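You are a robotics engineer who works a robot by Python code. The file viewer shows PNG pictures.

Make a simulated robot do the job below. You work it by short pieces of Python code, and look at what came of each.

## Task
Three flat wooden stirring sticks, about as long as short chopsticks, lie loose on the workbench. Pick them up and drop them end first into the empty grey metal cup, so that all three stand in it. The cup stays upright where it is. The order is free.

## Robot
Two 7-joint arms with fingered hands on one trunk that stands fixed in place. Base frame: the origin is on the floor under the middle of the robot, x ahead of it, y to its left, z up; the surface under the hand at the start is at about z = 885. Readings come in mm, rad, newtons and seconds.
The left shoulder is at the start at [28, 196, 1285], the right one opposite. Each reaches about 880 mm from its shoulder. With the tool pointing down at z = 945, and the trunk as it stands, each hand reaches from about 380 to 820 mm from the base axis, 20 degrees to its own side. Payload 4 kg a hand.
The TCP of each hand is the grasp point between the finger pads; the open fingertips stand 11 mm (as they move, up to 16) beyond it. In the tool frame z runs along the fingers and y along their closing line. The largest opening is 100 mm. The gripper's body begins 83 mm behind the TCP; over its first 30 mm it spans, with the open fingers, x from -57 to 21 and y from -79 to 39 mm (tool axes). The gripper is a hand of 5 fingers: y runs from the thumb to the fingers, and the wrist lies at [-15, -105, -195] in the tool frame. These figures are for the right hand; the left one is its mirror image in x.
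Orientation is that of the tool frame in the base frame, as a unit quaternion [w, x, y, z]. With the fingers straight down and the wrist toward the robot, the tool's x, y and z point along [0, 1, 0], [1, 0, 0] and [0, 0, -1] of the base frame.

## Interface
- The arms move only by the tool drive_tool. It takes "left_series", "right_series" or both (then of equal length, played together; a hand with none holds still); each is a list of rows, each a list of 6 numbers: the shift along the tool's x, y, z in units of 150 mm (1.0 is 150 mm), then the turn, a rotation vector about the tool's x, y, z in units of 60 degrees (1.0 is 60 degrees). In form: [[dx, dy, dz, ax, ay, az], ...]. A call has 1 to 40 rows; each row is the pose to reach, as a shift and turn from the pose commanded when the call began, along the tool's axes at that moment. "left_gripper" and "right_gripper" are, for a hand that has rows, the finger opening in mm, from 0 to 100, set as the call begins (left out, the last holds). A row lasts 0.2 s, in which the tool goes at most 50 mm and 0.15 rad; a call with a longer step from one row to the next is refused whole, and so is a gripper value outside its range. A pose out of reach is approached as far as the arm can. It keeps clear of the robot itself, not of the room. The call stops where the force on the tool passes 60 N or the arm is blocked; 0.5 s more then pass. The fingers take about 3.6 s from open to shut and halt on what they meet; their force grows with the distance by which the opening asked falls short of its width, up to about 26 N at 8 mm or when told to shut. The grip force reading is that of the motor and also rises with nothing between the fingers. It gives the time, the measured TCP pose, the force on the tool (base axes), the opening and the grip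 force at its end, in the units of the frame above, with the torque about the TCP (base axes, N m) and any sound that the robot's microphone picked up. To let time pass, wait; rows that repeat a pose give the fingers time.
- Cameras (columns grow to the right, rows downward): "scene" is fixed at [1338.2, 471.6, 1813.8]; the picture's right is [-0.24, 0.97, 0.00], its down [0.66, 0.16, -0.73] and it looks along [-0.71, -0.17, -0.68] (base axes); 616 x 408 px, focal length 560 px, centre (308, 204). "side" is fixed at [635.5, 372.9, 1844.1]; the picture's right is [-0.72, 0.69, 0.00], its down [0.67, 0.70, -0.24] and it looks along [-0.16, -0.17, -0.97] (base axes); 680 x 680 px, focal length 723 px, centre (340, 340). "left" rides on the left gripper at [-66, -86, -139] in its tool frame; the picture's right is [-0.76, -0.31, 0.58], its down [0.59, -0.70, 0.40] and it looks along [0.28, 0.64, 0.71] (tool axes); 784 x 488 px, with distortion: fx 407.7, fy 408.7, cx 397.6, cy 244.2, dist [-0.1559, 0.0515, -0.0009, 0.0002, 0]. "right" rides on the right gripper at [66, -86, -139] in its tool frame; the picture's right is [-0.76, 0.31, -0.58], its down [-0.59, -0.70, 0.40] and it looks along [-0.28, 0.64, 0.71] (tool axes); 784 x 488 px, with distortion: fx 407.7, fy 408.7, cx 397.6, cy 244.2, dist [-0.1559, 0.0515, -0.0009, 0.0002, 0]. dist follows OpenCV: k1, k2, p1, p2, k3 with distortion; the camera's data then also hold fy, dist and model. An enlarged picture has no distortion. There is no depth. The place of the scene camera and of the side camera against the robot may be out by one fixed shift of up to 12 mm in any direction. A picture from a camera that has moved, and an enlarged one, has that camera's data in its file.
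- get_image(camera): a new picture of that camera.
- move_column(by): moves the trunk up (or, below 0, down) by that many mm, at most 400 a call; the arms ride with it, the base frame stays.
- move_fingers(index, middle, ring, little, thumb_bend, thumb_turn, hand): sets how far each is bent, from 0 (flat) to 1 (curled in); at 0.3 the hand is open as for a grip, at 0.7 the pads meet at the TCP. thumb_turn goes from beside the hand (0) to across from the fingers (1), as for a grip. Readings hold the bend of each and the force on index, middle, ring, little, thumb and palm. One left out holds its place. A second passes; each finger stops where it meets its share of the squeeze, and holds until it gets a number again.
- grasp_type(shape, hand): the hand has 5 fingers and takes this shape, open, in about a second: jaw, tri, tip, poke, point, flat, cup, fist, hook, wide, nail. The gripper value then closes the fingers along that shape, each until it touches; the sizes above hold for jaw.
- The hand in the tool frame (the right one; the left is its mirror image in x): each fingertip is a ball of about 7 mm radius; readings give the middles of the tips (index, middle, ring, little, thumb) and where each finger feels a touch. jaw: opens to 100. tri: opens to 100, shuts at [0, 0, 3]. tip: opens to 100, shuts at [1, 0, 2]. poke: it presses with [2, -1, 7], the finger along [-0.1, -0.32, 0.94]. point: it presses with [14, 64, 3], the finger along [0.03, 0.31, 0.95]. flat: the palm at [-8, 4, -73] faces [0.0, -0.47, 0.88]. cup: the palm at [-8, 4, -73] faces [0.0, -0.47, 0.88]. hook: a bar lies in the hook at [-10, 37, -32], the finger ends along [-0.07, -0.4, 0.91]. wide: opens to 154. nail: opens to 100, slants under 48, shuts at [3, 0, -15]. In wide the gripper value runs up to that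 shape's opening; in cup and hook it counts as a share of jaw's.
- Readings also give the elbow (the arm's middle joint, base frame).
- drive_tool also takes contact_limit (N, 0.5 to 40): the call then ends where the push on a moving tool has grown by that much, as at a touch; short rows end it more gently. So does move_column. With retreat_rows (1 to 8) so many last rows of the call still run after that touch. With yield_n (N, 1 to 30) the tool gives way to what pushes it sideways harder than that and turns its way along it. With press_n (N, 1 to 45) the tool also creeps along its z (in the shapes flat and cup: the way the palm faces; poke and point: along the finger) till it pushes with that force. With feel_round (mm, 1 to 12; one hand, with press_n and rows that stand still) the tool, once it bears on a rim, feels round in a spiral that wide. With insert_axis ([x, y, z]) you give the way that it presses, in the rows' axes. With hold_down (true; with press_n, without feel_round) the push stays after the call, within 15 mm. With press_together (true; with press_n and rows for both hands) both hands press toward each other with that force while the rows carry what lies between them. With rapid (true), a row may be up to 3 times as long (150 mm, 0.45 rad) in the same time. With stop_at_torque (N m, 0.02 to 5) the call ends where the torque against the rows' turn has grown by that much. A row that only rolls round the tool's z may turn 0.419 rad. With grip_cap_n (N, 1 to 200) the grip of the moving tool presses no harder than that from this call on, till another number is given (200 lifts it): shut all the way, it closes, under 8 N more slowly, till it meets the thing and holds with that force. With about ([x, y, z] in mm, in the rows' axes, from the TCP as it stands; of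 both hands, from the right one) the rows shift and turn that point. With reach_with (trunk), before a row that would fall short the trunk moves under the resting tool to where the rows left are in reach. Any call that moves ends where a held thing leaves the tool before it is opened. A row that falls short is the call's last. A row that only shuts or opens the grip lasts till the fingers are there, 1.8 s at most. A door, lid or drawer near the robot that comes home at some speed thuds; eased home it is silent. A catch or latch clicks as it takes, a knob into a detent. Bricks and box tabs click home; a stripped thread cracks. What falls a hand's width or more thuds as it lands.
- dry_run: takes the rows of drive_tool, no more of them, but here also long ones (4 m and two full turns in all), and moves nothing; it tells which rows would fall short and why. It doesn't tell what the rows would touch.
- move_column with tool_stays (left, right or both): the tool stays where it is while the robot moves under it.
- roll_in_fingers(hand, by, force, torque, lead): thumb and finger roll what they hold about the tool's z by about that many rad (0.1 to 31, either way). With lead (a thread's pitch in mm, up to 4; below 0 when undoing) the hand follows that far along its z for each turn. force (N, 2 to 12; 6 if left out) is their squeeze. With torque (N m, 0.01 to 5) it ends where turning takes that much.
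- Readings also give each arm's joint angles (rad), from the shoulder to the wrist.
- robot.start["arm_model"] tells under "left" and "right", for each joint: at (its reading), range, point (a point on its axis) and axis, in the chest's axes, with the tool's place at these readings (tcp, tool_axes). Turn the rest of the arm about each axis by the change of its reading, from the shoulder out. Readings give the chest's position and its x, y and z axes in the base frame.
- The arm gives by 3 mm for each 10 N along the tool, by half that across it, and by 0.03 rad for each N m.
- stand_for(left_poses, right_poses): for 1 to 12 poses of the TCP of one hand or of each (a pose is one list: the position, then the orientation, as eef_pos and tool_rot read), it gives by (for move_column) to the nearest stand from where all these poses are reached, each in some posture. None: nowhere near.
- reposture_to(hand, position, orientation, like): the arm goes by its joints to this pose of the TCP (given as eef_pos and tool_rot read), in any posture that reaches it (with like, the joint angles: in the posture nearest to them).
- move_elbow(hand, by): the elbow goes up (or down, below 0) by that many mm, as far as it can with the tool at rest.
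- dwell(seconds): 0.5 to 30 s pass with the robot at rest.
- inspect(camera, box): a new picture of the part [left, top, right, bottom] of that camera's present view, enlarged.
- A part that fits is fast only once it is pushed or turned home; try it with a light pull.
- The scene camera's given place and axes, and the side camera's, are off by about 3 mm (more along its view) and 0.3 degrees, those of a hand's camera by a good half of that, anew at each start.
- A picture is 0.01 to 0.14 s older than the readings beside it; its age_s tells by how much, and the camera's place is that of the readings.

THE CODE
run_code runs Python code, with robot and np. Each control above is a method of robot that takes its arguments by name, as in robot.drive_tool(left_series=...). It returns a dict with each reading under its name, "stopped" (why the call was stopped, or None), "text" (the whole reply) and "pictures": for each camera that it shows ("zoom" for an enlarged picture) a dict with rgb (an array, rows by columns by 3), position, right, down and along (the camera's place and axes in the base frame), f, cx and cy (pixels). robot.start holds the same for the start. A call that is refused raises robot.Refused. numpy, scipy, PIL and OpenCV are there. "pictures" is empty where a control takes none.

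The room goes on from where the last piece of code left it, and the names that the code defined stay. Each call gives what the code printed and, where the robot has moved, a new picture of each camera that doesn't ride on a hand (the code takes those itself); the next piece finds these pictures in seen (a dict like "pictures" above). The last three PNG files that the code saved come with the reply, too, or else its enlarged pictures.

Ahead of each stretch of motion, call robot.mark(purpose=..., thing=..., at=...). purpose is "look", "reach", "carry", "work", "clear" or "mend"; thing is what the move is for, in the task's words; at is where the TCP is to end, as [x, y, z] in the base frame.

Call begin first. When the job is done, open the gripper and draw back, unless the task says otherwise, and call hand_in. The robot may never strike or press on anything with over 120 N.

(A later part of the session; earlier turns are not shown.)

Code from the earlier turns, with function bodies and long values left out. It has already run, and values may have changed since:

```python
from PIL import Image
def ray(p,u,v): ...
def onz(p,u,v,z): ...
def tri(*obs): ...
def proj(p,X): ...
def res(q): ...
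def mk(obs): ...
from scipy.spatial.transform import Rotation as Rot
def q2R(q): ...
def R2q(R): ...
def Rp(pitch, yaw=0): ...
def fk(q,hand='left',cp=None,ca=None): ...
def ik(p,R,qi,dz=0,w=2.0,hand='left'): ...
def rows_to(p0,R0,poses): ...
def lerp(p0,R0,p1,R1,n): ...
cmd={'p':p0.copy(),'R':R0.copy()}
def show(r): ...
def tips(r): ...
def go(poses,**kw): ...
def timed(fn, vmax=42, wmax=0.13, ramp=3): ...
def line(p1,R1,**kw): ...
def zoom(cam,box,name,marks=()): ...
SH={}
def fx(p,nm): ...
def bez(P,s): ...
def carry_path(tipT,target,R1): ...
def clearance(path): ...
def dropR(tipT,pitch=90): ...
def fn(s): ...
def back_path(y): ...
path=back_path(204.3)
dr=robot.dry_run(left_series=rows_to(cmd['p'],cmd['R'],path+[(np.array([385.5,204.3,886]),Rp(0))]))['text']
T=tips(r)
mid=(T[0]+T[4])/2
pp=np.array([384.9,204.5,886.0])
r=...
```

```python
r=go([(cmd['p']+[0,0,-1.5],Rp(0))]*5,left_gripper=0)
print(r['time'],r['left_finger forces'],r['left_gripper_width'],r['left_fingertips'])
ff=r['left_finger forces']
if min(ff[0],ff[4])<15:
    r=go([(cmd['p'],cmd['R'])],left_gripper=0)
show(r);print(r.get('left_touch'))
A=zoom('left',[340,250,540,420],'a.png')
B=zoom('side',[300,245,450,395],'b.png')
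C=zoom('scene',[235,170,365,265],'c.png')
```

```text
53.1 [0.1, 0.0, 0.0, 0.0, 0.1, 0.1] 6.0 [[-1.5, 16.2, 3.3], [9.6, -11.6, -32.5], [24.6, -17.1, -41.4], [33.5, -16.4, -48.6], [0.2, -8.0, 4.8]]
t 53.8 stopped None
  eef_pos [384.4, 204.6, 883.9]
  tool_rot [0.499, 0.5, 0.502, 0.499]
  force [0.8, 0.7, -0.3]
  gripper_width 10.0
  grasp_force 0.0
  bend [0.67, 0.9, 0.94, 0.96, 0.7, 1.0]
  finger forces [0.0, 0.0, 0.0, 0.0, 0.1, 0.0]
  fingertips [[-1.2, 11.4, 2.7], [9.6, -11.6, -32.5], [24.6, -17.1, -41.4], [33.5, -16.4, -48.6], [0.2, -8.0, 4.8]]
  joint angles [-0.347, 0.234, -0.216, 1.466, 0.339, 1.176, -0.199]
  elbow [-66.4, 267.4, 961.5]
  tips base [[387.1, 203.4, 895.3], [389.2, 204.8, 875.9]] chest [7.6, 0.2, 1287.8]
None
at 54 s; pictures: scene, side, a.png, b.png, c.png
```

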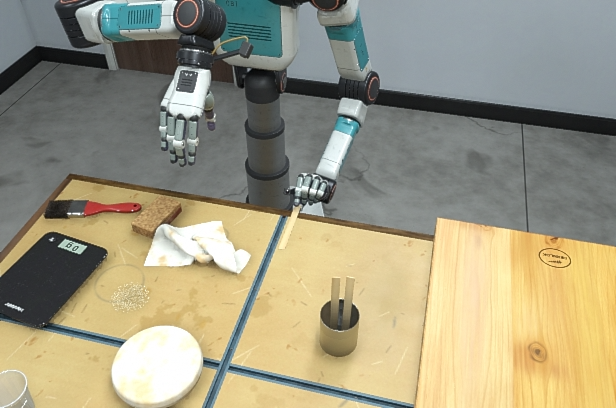

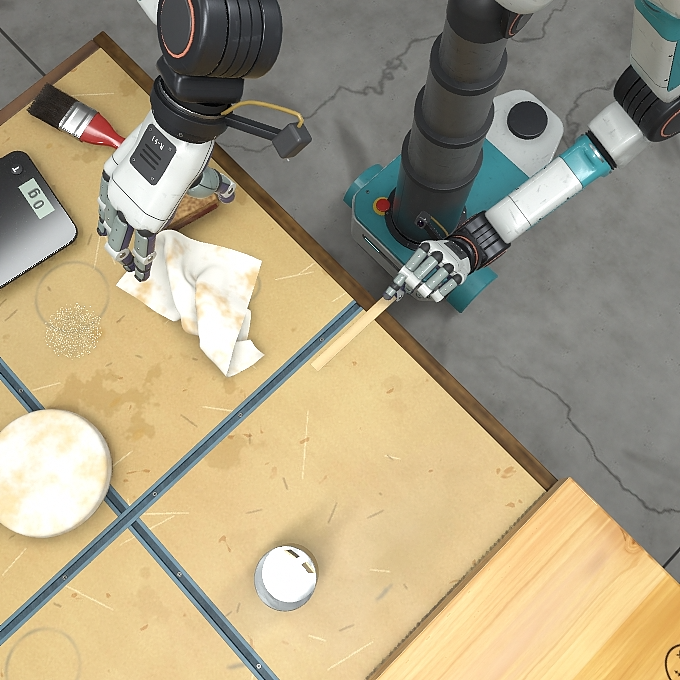

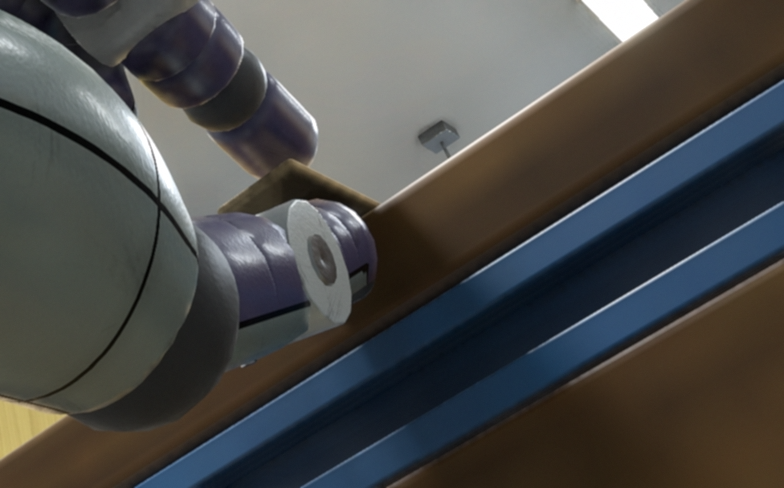

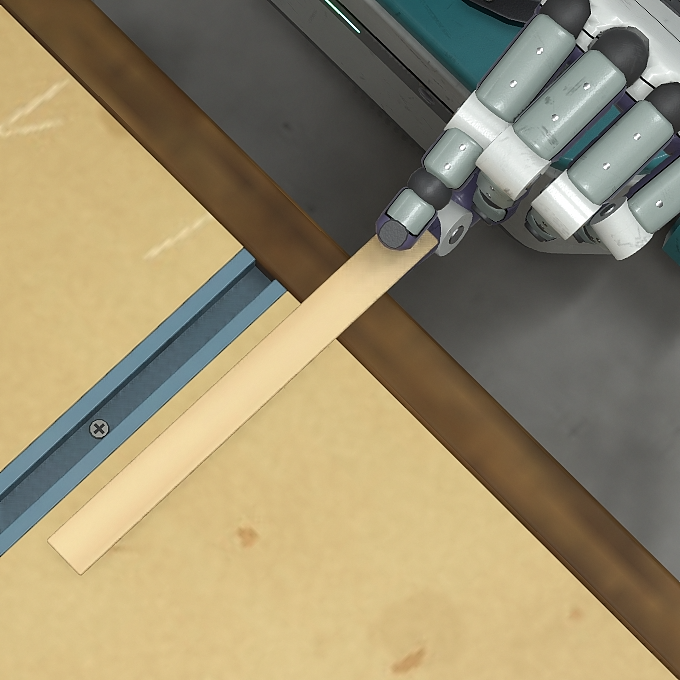

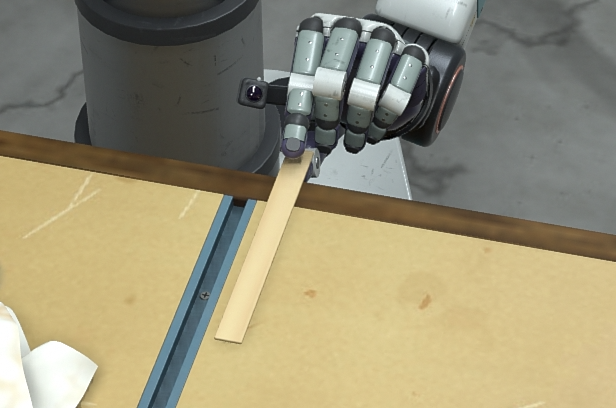

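```python
r=go([(cmd['p'],cmd['R'])],left_gripper=0,grip_cap_n=7)
show(r);print(r.get('left_touch'))
A=zoom('left',[340,250,540,420],'a.png')
B=zoom('side',[300,245,450,395],'b.png')
C=zoom('scene',[235,170,365,265],'c.png')
```

```text
t 54.8 stopped None
  eef_pos [384.4, 204.6, 883.9]
  tool_rot [0.499, 0.5, 0.502, 0.499]
  force [-1.2, 0.5, -0.1]
  gripper_width 12.3
  grasp_force 0.1
  bend [0.63, 0.9, 0.94, 0.96, 0.7, 1.0]
  finger forces [0.0, 0.1, 0.1, 0.1, 0.0, 0.0]
  fingertips [[-1.2, 15.6, 3.3], [9.6, -11.6, -32.5], [24.6, -17.1, -41.4], [33.5, -16.4, -48.6], [0.2, -8.0, 4.8]]
  joint angles [-0.347, 0.234, -0.216, 1.466, 0.339, 1.176, -0.199]
  elbow [-66.4, 267.4, 961.5]
  tips base [[387.8, 203.4, 899.5], [389.2, 204.8, 875.9]] chest [7.6, 0.2, 1287.8]
None
at 56 s; pictures: scene, side, a.png, b.png, c.png
```

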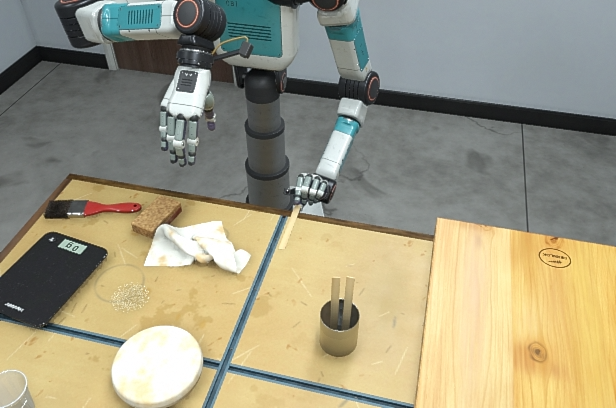

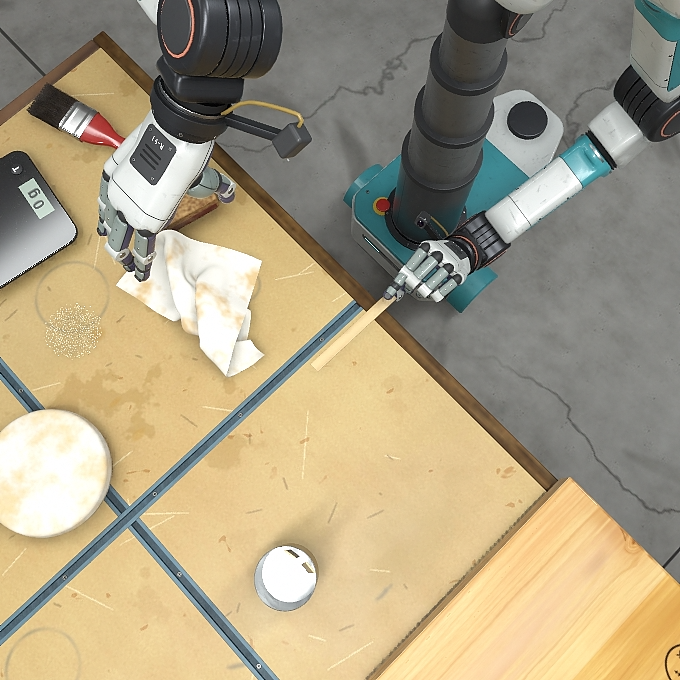

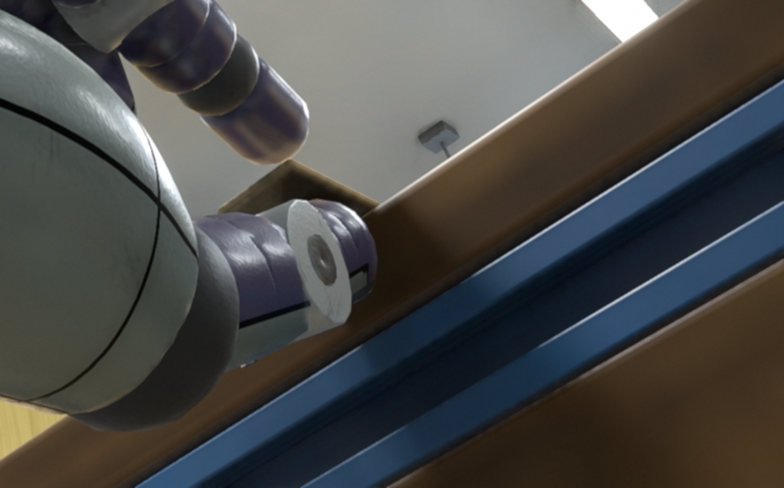

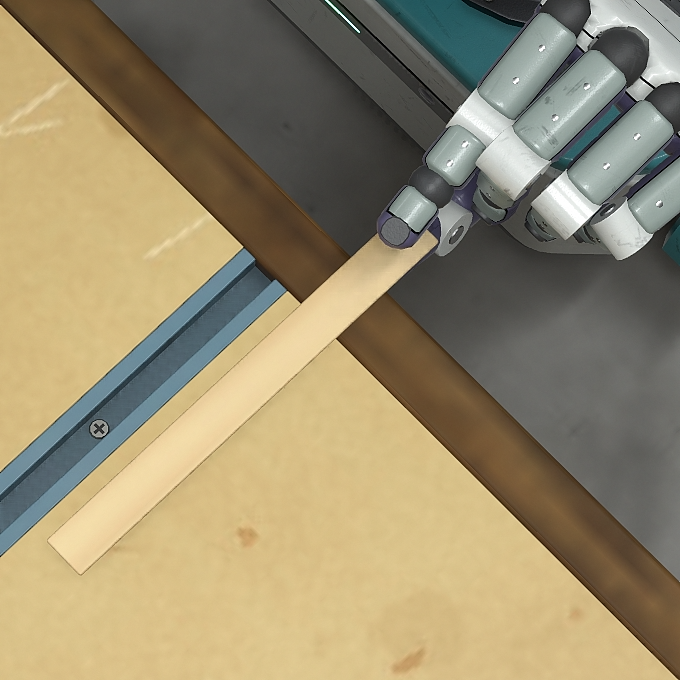

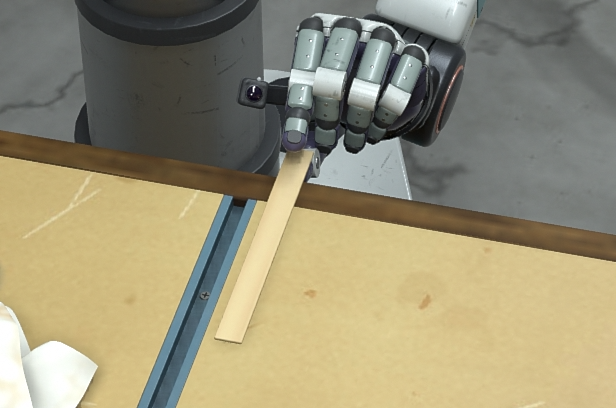

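```python
robot.mark(purpose='mend',thing='third wooden stirring stick',at=[384.4,204.6,884])
r=robot.move_fingers(index=0.74,hand='left')
show(r);print(r.get('left_touch'))
A=zoom('left',[340,250,540,420],'a.png')
B=zoom('side',[300,245,450,395],'b.png')
C=zoom('scene',[235,170,365,265],'c.png')
```

```text
t 57.1 stopped None
  eef_pos [384.4, 204.7, 884.0]
  tool_rot [0.499, 0.501, 0.501, 0.498]
  force [0.8, 0.4, 0.4]
  gripper_width 0.0
  grasp_force 1.6
  bend [0.72, 0.91, 0.94, 0.96, 0.7, 1.0]
  finger forces [1.5, 0.0, 0.0, 0.0, 1.2, 0.0]
  fingertips [[-4.8, 5.3, 1.2], [9.6, -11.6, -32.5], [24.6, -17.1, -41.4], [33.5, -16.4, -48.6], [-0.2, -9.5, 4.3]]
  joint angles [-0.347, 0.234, -0.216, 1.468, 0.339, 1.176, -0.199]
  elbow [-66.4, 267.4, 961.5]
  tips base [[385.6, 199.9, 889.3], [388.7, 204.5, 874.5]] chest [7.6, 0.2, 1287.8]
[[-4.2, -1.4, 3.5], None, None, None, [-1.8, -3.2, 2.3]]
at 57 s; pictures: scene, side, a.png, b.png, c.png
```

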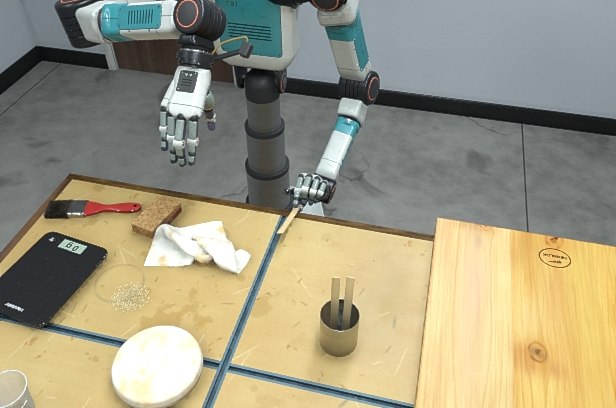

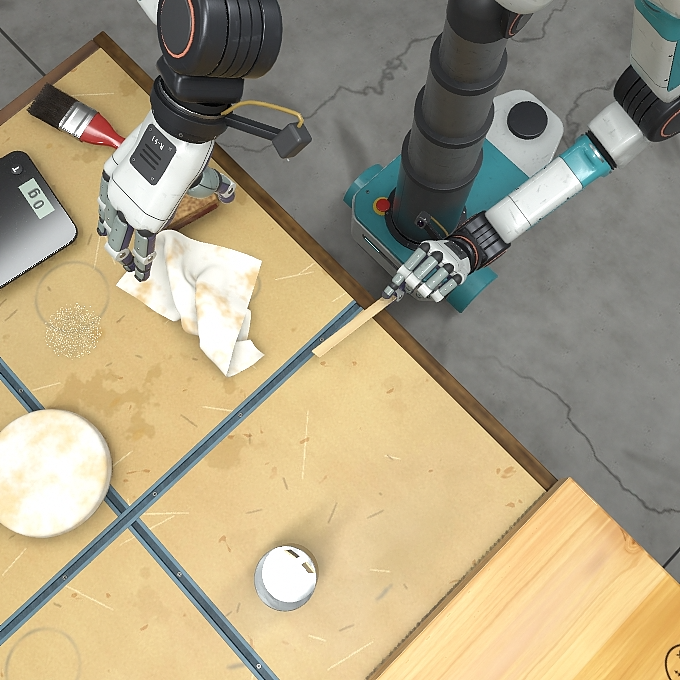

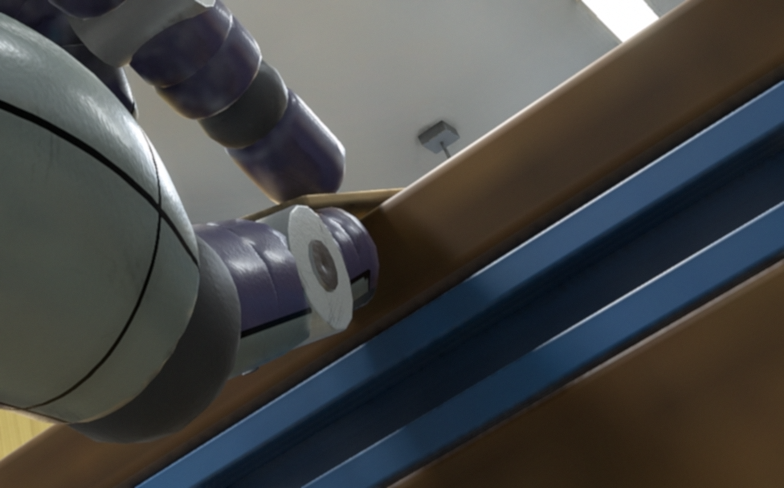

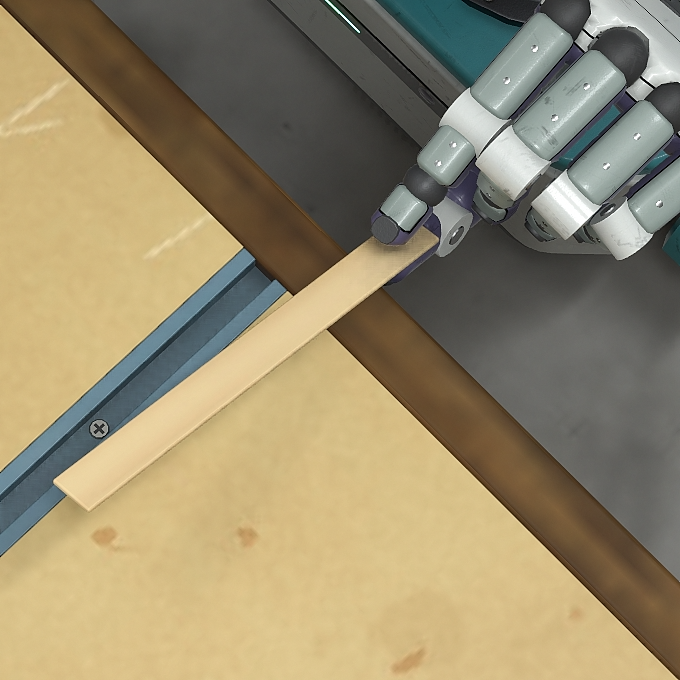

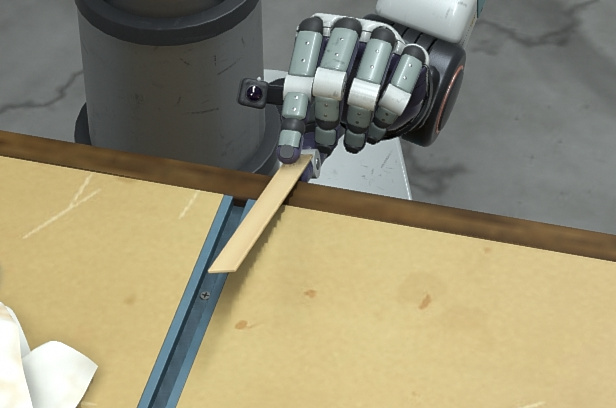

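```python
robot.mark(purpose='reach',thing='third wooden stirring stick',at=[384.4,204.6,884])
r=go([(cmd['p'],cmd['R'])],left_gripper=0,grip_cap_n=200)
show(r);print(r.get('left_touch'))
A=zoom('left',[340,250,540,420],'a.png')
B=zoom('side',[300,245,450,395],'b.png')
C=zoom('scene',[235,170,365,265],'c.png')
```

```text
t 57.8 stopped None
  eef_pos [384.4, 204.6, 884.1]
  tool_rot [0.499, 0.501, 0.501, 0.499]
  force [-0.7, -0.4, 1.4]
  gripper_width 0.0
  grasp_force 25.7
  bend [0.72, 0.92, 0.96, 1.0, 0.7, 1.0]
  finger forces [23.2, 0.0, 0.1, 0.1, 22.3, 0.0]
  fingertips [[-3.5, 1.6, 0.2], [8.7, -10.3, -34.9], [23.0, -17.9, -45.8], [31.7, -17.0, -55.0], [1.0, -6.6, 3.3]]
  joint angles [-0.347, 0.234, -0.216, 1.468, 0.339, 1.176, -0.199]
  elbow [-66.4, 267.4, 961.5]
  tips base [[384.6, 201.1, 885.7], [387.7, 205.6, 877.5]] chest [7.5, 0.1, 1287.8]
[[-1.7, -1.5, 0.7], None, None, None, [-0.1, -2.9, 2.2]]
at 58 s; pictures: scene, side, a.png, b.png, c.png
```

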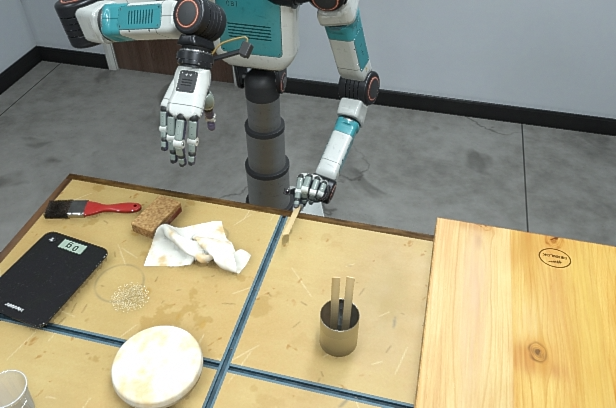

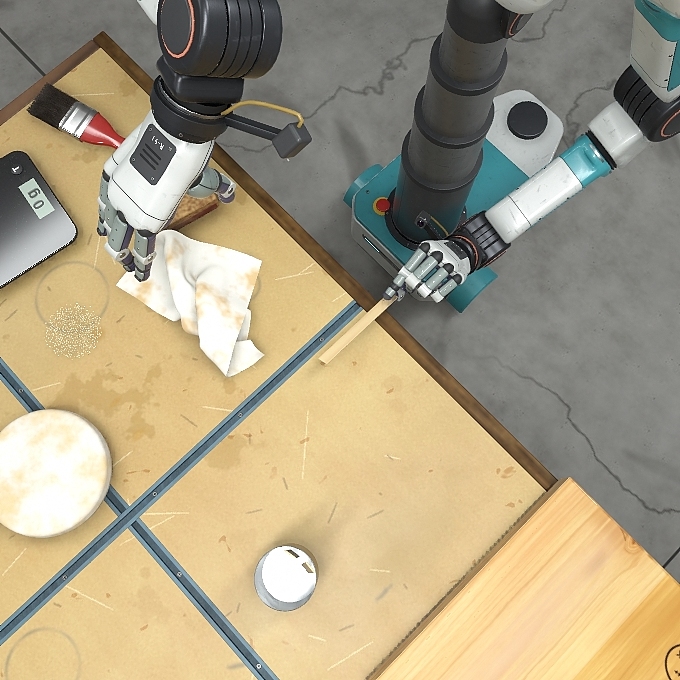

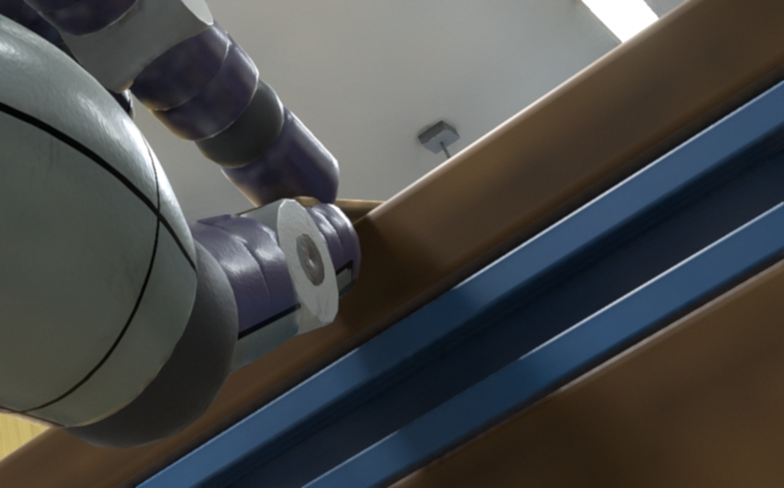

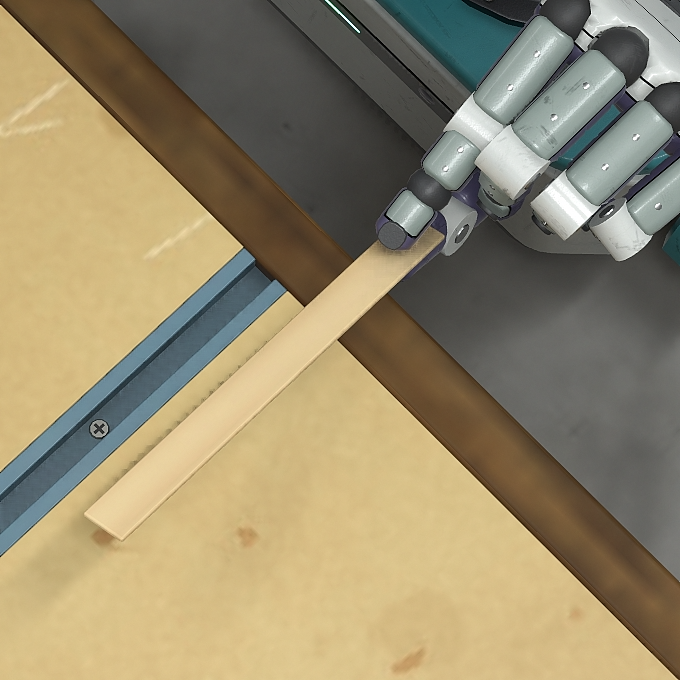

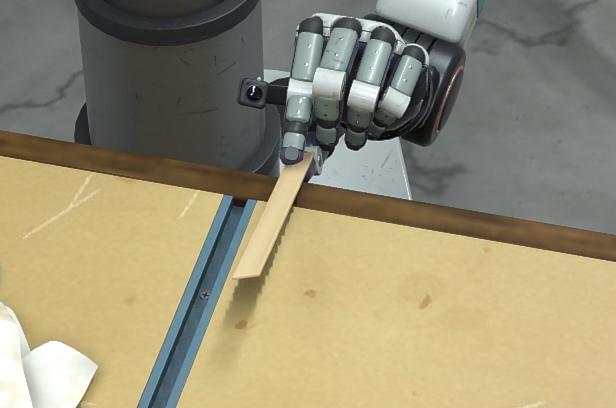

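```python
e1=tri((fx(B,'side'),84,515),(fx(C,'scene'),233,278));e2=tri((fx(B,'side'),122,540),(fx(C,'scene'),260,274));print(e1,e2)
Rm=q2R(r['left_tool_rot']);tipT=Rm.T@((e1[0]+e2[0])/2-r['left_eef_pos']);print('tip in tool',tipT)
cmd['p']=np.array(r['left_eef_pos'])
R1=dropR(tipT,95);print(R1@tipT)
a,A0=cmd['p'].copy(),cmd['R'].copy();rv=Rot.from_matrix(A0.T@R1).as_rotvec();t0=a+A0@tipT;target=np.array([746,374,1005.])
def fn(s):
    u=s*s*(3-2*s);R=A0@Rot.from_rotvec(rv*u).as_matrix()
    return bez([t0,t0+[0,0,120],target+[0,-45,55],target],s)-R@tipT,R
path=timed(fn)
for p,R in path: print(p.round(),(p+R@tipT).round())
tops=[np.array([697,y,z]) for y in (354,370,391) for z in (1000,1020,1037)]
dm=min(np.linalg.norm(p+k*(R@tipT)-t) for p,R in map(fn,np.linspace(0,1,80)) for k in np.linspace(0,1,15) for t in tops);print('clear',dm)
dr=robot.dry_run(left_series=rows_to(cmd['p'],cmd['R'],path))['text'];print(dr)
if dr.startswith('every row') and 130<np.linalg.norm(tipT)<150 and dm>22:
    robot.mark(purpose='carry',thing='third wooden stirring stick',at=[float(x) for x in path[-1][0]-[0,0,92]])
    r=go(path);show(r)
    tp=np.array(r['left_eef_pos'])+q2R(r['left_tool_rot'])@tipT;print(tp)
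    A=zoom('left',[330,200,730,480],'a.png',[(tp,0)])
    C=zoom('scene',[260,220,430,370],'c.png',[(tp-SH['scene'],0)])
```

```text
(array([518.977, 204.553, 925.449]), [0.2, 0.2]) (array([516.659, 218.19 , 929.428]), [0.1, 0.1])
tip in tool [  6.772  43.872 133.243]
[  32.092   -0.988 -136.724]
[385. 205. 893.] [518. 212. 937.]
[387. 207. 916.] [522. 214. 955.]
[396. 213. 950.] [534. 220. 978.]
[411. 223. 985.] [551. 229. 996.]
[ 427.  233. 1015.] [ 568.  238. 1008.]
[ 446.  243. 1041.] [ 585.  248. 1017.]
[ 467.  253. 1065.] [ 602.  258. 1024.]
[ 491.  264. 1086.] [ 619.  268. 1029.]
[ 516.  275. 1105.] [ 636.  278. 1033.]
[ 543.  287. 1122.] [ 653.  289. 1035.]
[ 571.  299. 1136.] [ 670.  300. 1036.]
[ 601.  311. 1147.] [ 687.  312. 1036.]
[ 633.  324. 1155.] [ 704.  325. 1034.]
[ 665.  339. 1159.] [ 721.  339. 1030.]
[ 695.  355. 1156.] [ 737.  355. 1022.]
[ 711.  369. 1148.] [ 745.  368. 1012.]
[ 714.  375. 1142.] [ 746.  374. 1005.]
clear 24.826590612073723
every row is in reach
left fingertips at the last pose, as now bent (base frame): [[716.0, 370.0, 1142.0], [707.0, 384.0, 1176.0], [701.0, 399.0, 1188.0], [702.0, 408.0, 1196.0], [707.0, 374.0, 1139.0]]
t 61.9 stopped None
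  eef_pos [714.2, 374.1, 1143.1]
  tool_rot [-0.012, 0.707, 0.705, -0.051]
  force [0.0, -0.3, -0.1]
  gripper_width 17.0
  grasp_force 2.7
  bend [0.58, 0.92, 0.98, 1.0, 0.71, 1.0]
  finger forces [0.0, 0.0, 0.1, 0.0, 0.0, 0.1]
  fingertips [[-0.3, 21.9, 2.8], [8.8, -11.1, -35.6], [22.4, -17.7, -48.6], [32.7, -17.2, -56.2], [1.0, -6.3, 4.6]]
  joint angles [1.312, 0.401, -0.129, 0.759, 0.431, -1.513, -0.175]
  elbow [347.2, 326.7, 1226.2]
  tips base [[735.8, 373.5, 1138.4], [707.5, 374.9, 1139.0]] chest [8.3, 0.8, 1286.1]
[ 746.032  373.306 1006.314]
at 62 s; pictures: scene, side, a.png, c.png
```

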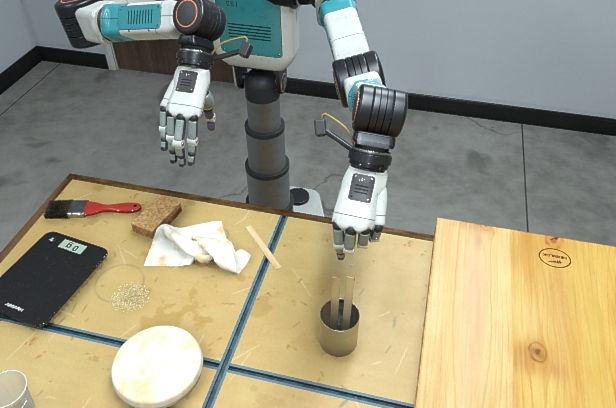

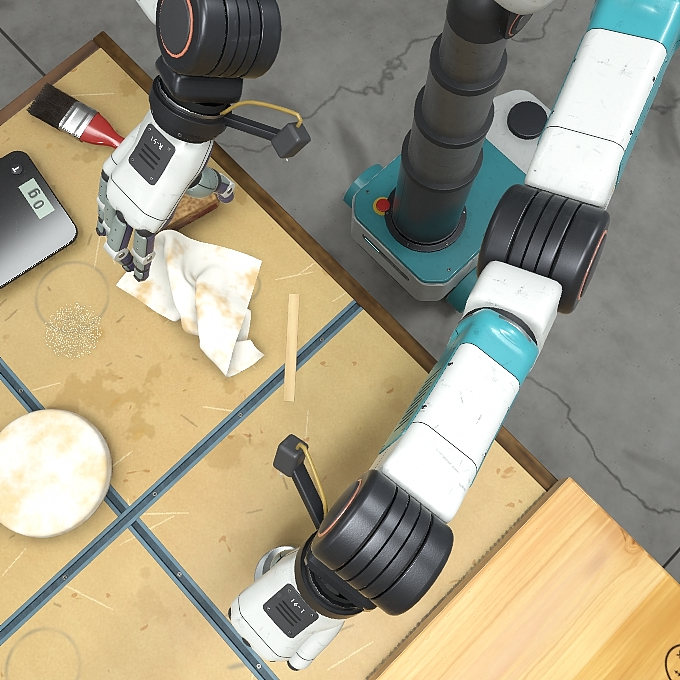

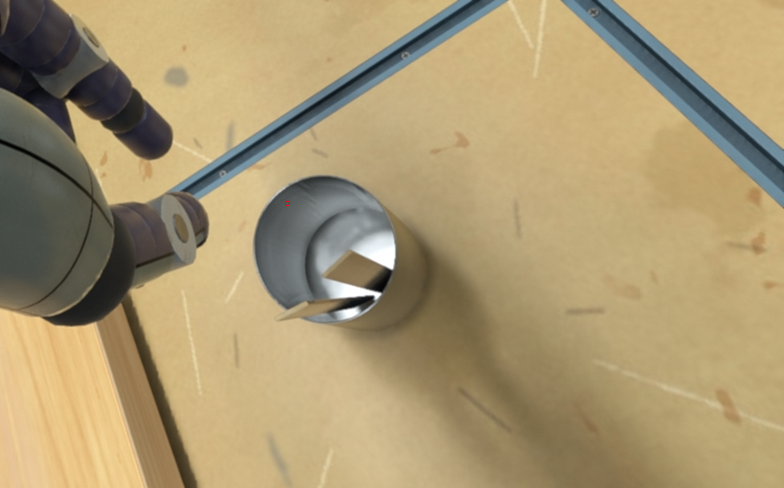

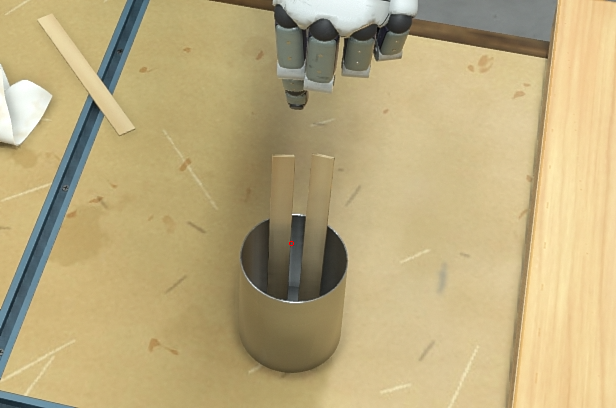

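```python
print(r['text'])
B=zoom('side',[215,270,370,425],'b.png')
C=zoom('scene',[205,205,325,285],'c.png')
g=robot.get_image(camera='right')['pictures']['right'];Image.fromarray(g['rgb']).save('a.png');GR=g
```

```text
time: 61.9
left_eef_pos: [714.2, 374.1, 1143.1]
left_tool_rot: [-0.012, 0.707, 0.705, -0.051]
left_force: [0.0, -0.3, -0.1]
left_moment: [-0.01, 0.01, 0.02]
left_gripper_width: 17.0
left_grasp_force: 2.7
left_shape: tip
left_bend: [0.58, 0.92, 0.98, 1.0, 0.71, 1.0]
left_finger forces: [0.0, 0.0, 0.1, 0.0, 0.0, 0.1]
left_fingertips: [[-0.3, 21.9, 2.8], [8.8, -11.1, -35.6], [22.4, -17.7, -48.6], [32.7, -17.2, -56.2], [1.0, -6.3, 4.6]]
left_joint angles: [1.312, 0.401, -0.129, 0.759, 0.431, -1.513, -0.175]
left_elbow: [347.2, 326.7, 1226.2]
right_eef_pos: [561.7, 65.9, 1177.6]
right_tool_rot: [-0.001, 0.708, 0.707, 0.0]
right_force: [-0.1, 0.1, -0.3]
right_moment: [0.01, 0.03, 0.03]
right_gripper_width: 100.0
right_grasp_force: 0.0
right_shape: jaw
right_bend: [0.3, 0.3, 0.3, 0.3, 0.3, 0.98]
right_finger forces: [0.0, 0.1, 0.0, 0.0, 0.1, 0.2]
right_fingertips: [[6.0, 54.6, 0.2], [-10.4, 57.3, 3.8], [-27.6, 57.6, 0.6], [-43.1, 53.0, -21.4], [-0.3, -58.3, 2.5]]
right_joint angles: [1.623, 0.23, -1.347, 1.604, -2.169, 1.642, -1.859]
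right_elbow: [368.7, -245.8, 1299.9]
left joints allow a turn about the tool's z of: [0.349, -1.047]
trunk travel left (down, up): [-483.0, 264.0]
chest position: [8.3, 0.8, 1286.1]
chest axes: [[0.9997, 0.0001, -0.0261], [-0.0001, 1.0, 0.0], [0.0261, 0.0, 0.9997]]
heard: thud
at 65 s; pictures: b.png, c.png, a.png
```

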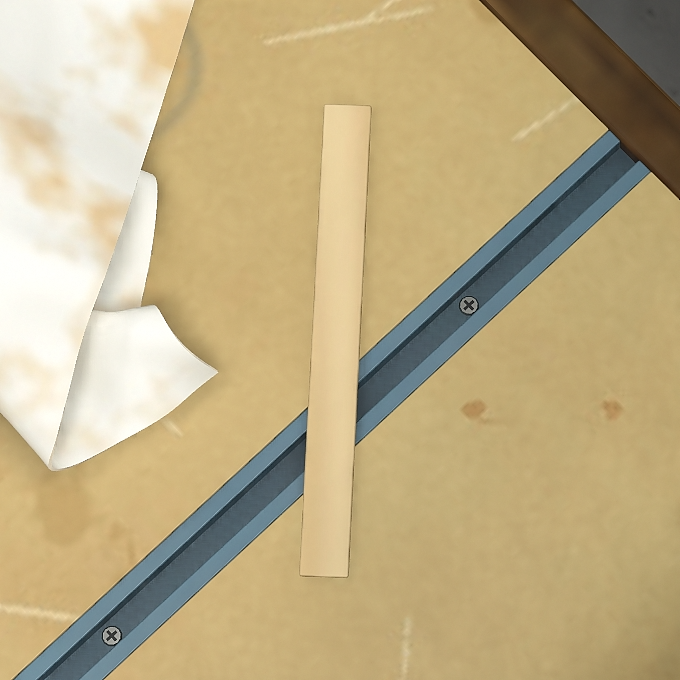

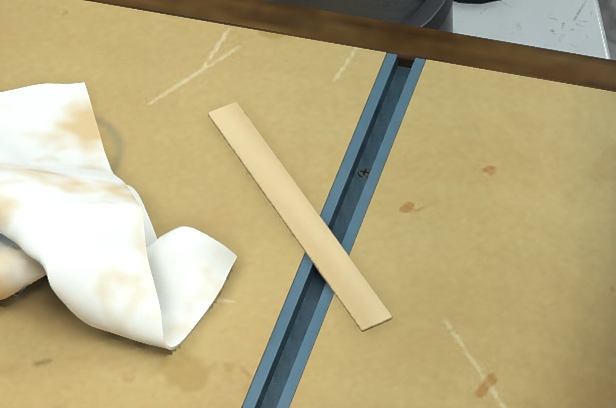

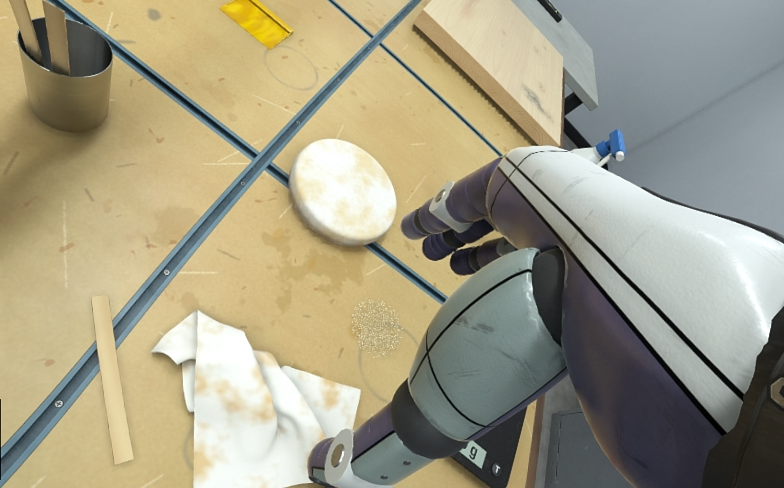

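```python
cs=[(325,105),(371,106),(348,577),(300,575)];cc=[(208,112),(236,101),(392,317),(362,329)]
K=np.array([onz(fx(B,'side'),*u,887) for u in cs]);print(K)
for u,v in zip(cs,cc):print(tri((fx(B,'side'),*u),(fx(C,'scene'),*v)))
print('right cam',[onz(GR,*u,887).round(1).tolist() for u in ((114,464),(133,459),(107,295),(91,296))])
print('cloth',onz(fx(B,'side'),218,372,890),onz(fx(B,'side'),157,180,890))
E0=(K[0]+K[1])/2;E1=(K[2]+K[3])/2;dv=(E1-E0)/np.linalg.norm(E1-E0);ang=np.degrees(np.arctan2(dv[1],dv[0]));print(E0,E1,ang)
G=E0+22*dv;RG=Rp(90,ang-90);print(G,RG)
hov=G-RG@[-3,0,0];hov[2]=908
a,A0=cmd['p'].copy(),cmd['R'].copy();rv=Rot.from_matrix(A0.T@RG).as_rotvec()
def fn(s):
    u=s*s*(3-2*s);return bez([a,a+[-90,-70,0],hov+[0,0,110],hov],s),A0@Rot.from_rotvec(rv*u).as_matrix()
path=timed(fn,vmax=36)
dr=robot.dry_run(left_series=rows_to(cmd['p'],cmd['R'],path+[(hov-[0,0,35],RG)]))['text'];print(len(path),dr)
if dr.startswith('every row'):
    robot.mark(purpose='mend',thing='third wooden stirring stick',at=[float(hov[0]),float(hov[1]),885.])
    r=robot.grasp_type(shape='nail',hand='left')
    r=go(path,left_gripper=24);show(r)
    T=tips(r);mk_=[(T[0],7),(T[4],7),(G,0)]+[(k,0) for k in K]
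    A=zoom('left',[300,200,700,488],'a.png',mk_)
    B2=zoom('side',[215,230,370,385],'b.png',[(X-SH['side'],k) for X,k in mk_])
    C2=zoom('scene',[195,180,325,275],'c.png',[(X-SH['scene'],k) for X,k in mk_])
```

```text
[[480.594 103.275 887.   ]
 [470.348 113.553 887.   ]
 [577.6   218.172 887.   ]
 [587.722 207.62  887.   ]]
(array([480.824, 103.275, 888.213]), [0.3, 0.3])
(array([470.493, 113.325, 887.619]), [0.4, 0.4])
(array([577.64 , 217.574, 886.544]), [0.5, 0.5])
(array([587.807, 207.224, 887.462]), [0.5, 0.5])
right cam [[469.2, 115.8, 887.0], [478.6, 104.9, 887.0], [585.4, 209.7, 887.0], [576.7, 219.9, 887.0]]
cloth [563.318 144.338 890.   ] [535.646  85.743 890.   ]
[475.471 108.414 887.   ] [582.661 212.896 887.   ] 44.267210963808864
[491.225 123.77  887.   ] [[ 0.716  0.698  0.   ]
 [ 0.698 -0.716  0.   ]
 [ 0.     0.    -1.   ]]
15 every row is in reach
left fingertips at the last pose, as now bent (base frame): [[508.0, 108.0, 870.0], [493.0, 138.0, 911.0], [498.0, 153.0, 921.0], [505.0, 159.0, 929.0], [490.0, 129.0, 869.0]]
t 71.7 stopped None
  eef_pos [495.0, 126.0, 907.7]
  tool_rot [-0.001, 0.925, 0.379, -0.001]
  force [0.3, 1.0, -0.8]
  gripper_width 24.3
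  grasp_force 0.0
  bend [0.72, 0.91, 0.93, 0.96, 0.48, 1.0]
  finger forces [0.0, 0.1, 0.0, 0.1, 0.0, 0.0]
  fingertips [[-2.8, 18.9, -14.2], [7.1, -11.7, -31.3], [24.6, -16.1, -40.7], [33.9, -16.2, -49.2], [-2.6, -19.3, -15.4]]
  joint angles [0.312, 0.286, -0.201, 1.861, 0.66, -1.489, -0.428]
  elbow [150.6, 287.0, 976.3]
  tips base [[506.3, 110.6, 921.9], [479.6, 137.9, 923.2]] chest [9.2, 0.5, 1285.9]
at 72 s; pictures: scene, side, a.png, b.png, c.png
```

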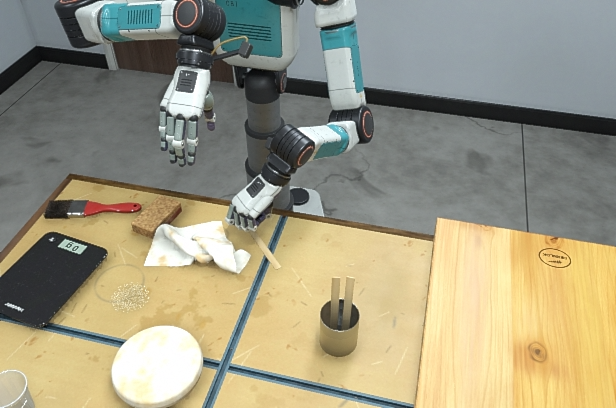

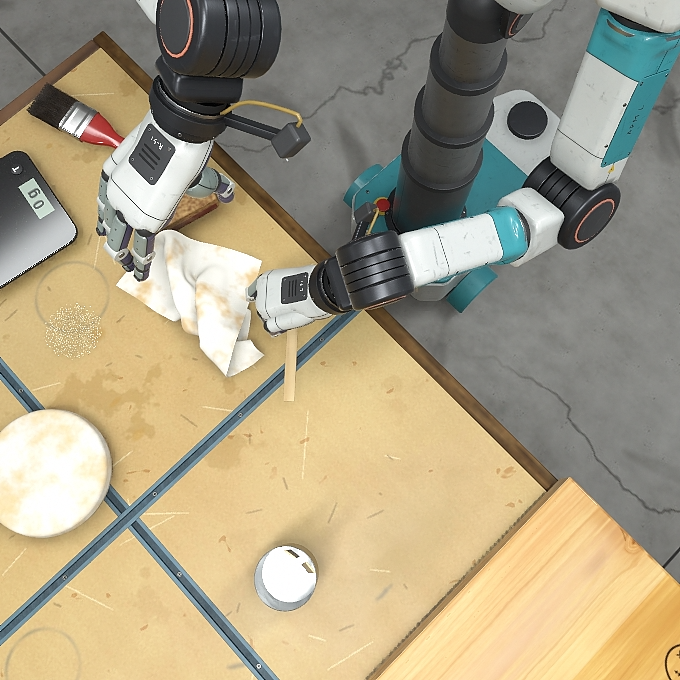

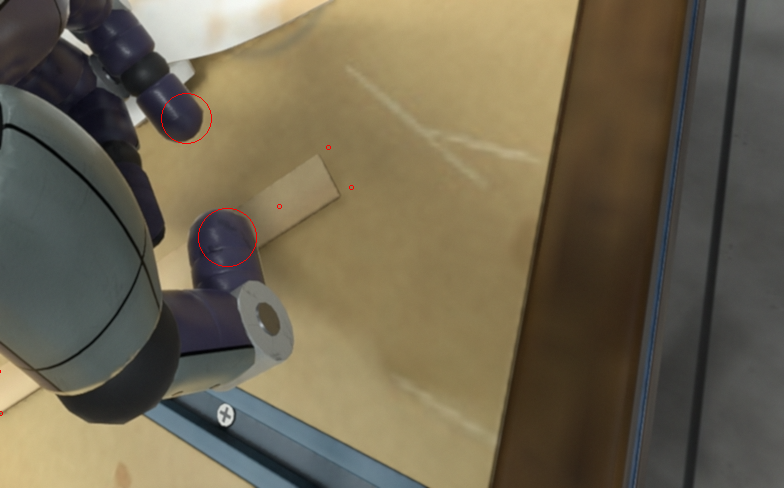

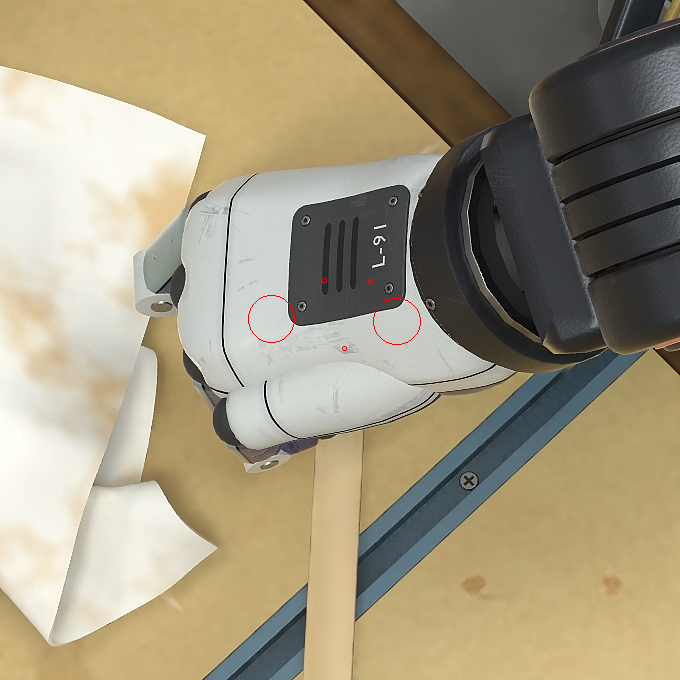

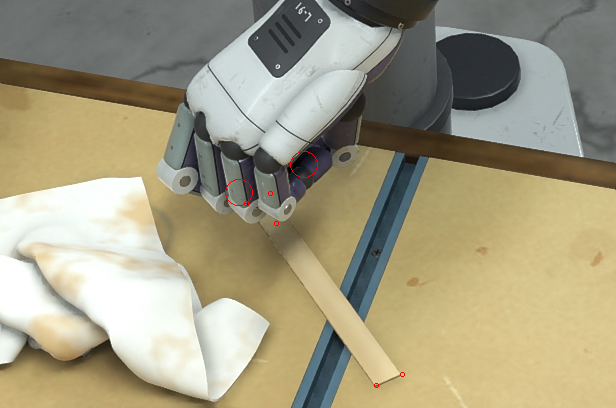

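```python
print('knuckle',tri((fx(B2,'side'),160,305),(fx(C2,'scene'),184,182)))
cmd['p']=np.array(r['left_eef_pos'])
T=tips(r);mid=(T[0]+T[4])/2;yv=RG[:,1];err=(mid-G)@yv;print(err)
p1=cmd['p']-err*yv;p1[2]=886
r=go(line(p1,RG,vmax=10,ramp=2));show(r)
r=go([(cmd['p'],cmd['R'])]*7,press_n=3);show(r);print(r.get('left_touch'),r.get('left_mean force'))
cmd['p']=np.array(r['left_eef_pos'])
T=tips(r);mid=(T[0]+T[4])/2;print('err',(mid-G)@yv)
A=zoom('left',[330,220,530,370],'a.png')
B2=zoom('right',[0,270,300,488],'b.png')
C2=zoom('scene',[195,180,325,275],'c.png')
```

```text
knuckle (array([530.887,  91.909, 948.768]), [0.3, 0.3])
0.8902941936674583
t 72.9 stopped None
  eef_pos [493.2, 125.1, 885.8]
  tool_rot [-0.001, 0.927, 0.376, 0.0]
  force [-0.2, -0.5, 0.3]
  gripper_width 24.3
  grasp_force 0.2
  bend [0.72, 0.91, 0.93, 0.96, 0.48, 1.0]
  finger forces [0.0, 0.0, 0.0, 0.0, 0.1, 0.0]
  fingertips [[-2.8, 18.9, -14.2], [7.1, -11.7, -31.3], [24.6, -16.1, -40.7], [33.9, -16.2, -49.2], [-2.6, -19.3, -15.4]]
  joint angles [0.286, 0.288, -0.206, 1.824, 0.661, -1.435, -0.463]
  elbow [142.9, 288.7, 972.4]
  tips base [[504.4, 109.6, 900.0], [477.9, 137.1, 901.2]] chest [9.1, 0.5, 1285.9]
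t 74.5 stopped None
  eef_pos [493.9, 125.2, 879.8]
  tool_rot [0.0, 0.927, 0.376, 0.0]
  force [0.1, -0.5, 2.6]
  gripper_width 24.4
  grasp_force 0.1
  bend [0.72, 0.91, 0.93, 0.96, 0.48, 1.0]
  finger forces [2.4, 0.0, 0.0, 0.0, 0.1, 0.0]
  fingertips [[-2.8, 18.9, -14.2], [7.1, -11.7, -31.3], [24.6, -16.1, -40.7], [33.9, -16.2, -49.2], [-2.6, -19.3, -15.4]]
  joint angles [0.279, 0.286, -0.209, 1.81, 0.66, -1.414, -0.473]
  elbow [140.2, 287.5, 973.1]
  tips base [[505.1, 109.7, 894.0], [478.6, 137.2, 895.2]] chest [8.9, 0.4, 1285.9]
[[-5.6, 18.1, -6.3], None, None, None, None] [0.0, -0.19, 0.27]
err 0.637733343162949
at 74 s; pictures: scene, side, a.png, b.png, c.png
```

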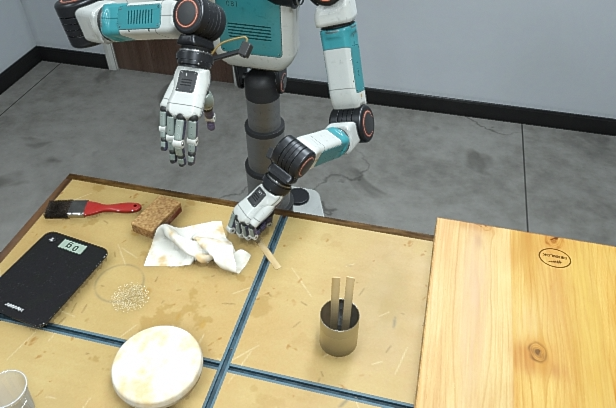

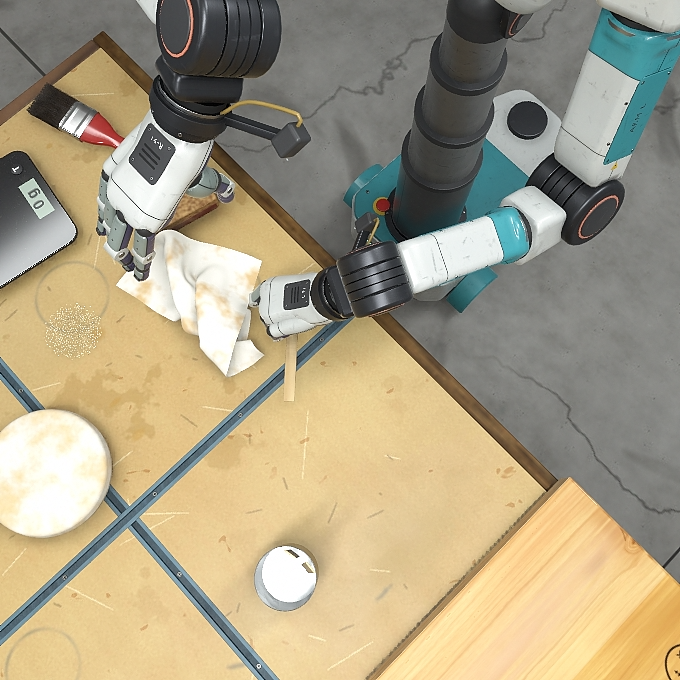

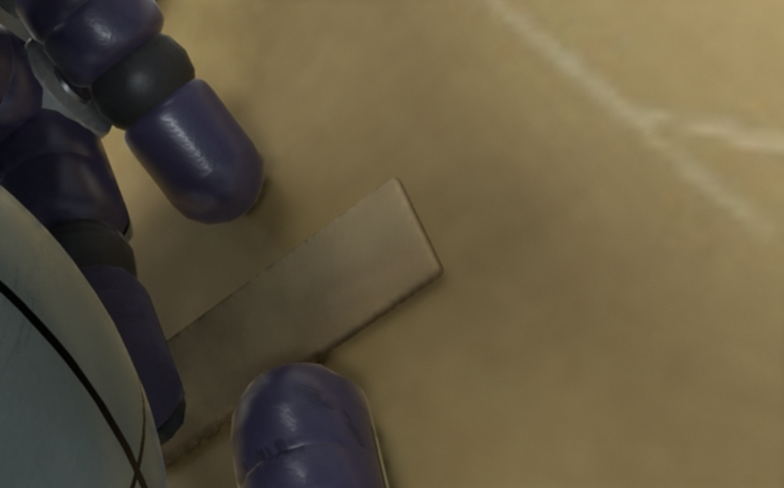

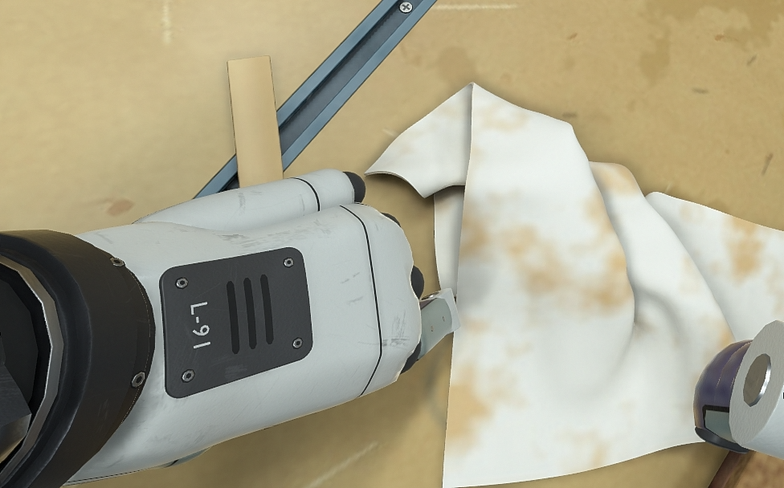

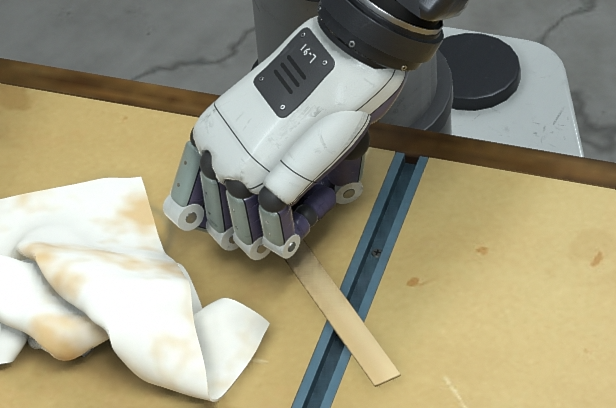

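```python
RG2=RG@Rot.from_rotvec([-0.018,0,0]).as_matrix()
r=go([(cmd['p'],RG2)]*3,press_n=3);show(r);print(r.get('left_touch'),r.get('left_mean force'))
cmd['p']=np.array(r['left_eef_pos'])
if r['left_finger forces'][4]>0.3:
    r=go([(cmd['p'],cmd['R'])]*10,press_n=3,left_gripper=0,grip_cap_n=5);show(r);print(r.get('left_touch'),r.get('left_mean force'))
    cmd['p']=np.array(r['left_eef_pos'])
A=zoom('left',[330,220,530,370],'a.png')
C2=zoom('scene',[195,180,325,275],'c.png')
```

```text
t 75.2 stopped None
  eef_pos [493.5, 125.2, 879.6]
  tool_rot [0.011, 0.927, 0.375, 0.003]
  force [0.0, -0.6, 2.9]
  gripper_width 24.4
  grasp_force 0.0
  bend [0.72, 0.91, 0.93, 0.96, 0.48, 1.0]
  finger forces [2.8, 0.0, 0.0, 0.1, 0.0, 0.0]
  fingertips [[-2.8, 18.9, -14.2], [7.1, -11.7, -31.3], [24.6, -16.1, -40.7], [33.9, -16.2, -49.2], [-2.6, -20.2, -14.1]]
  joint angles [0.265, 0.288, -0.199, 1.815, 0.674, -1.393, -0.483]
  elbow [135.5, 286.2, 969.6]
  tips base [[504.4, 109.9, 894.2], [477.4, 138.2, 893.2]] chest [9.0, 0.4, 1285.9]
[[-5.4, 18.7, -6.4], None, None, None, None] [-0.17, -0.75, 2.48]
at 75 s; pictures: scene, side, a.png, c.png
```

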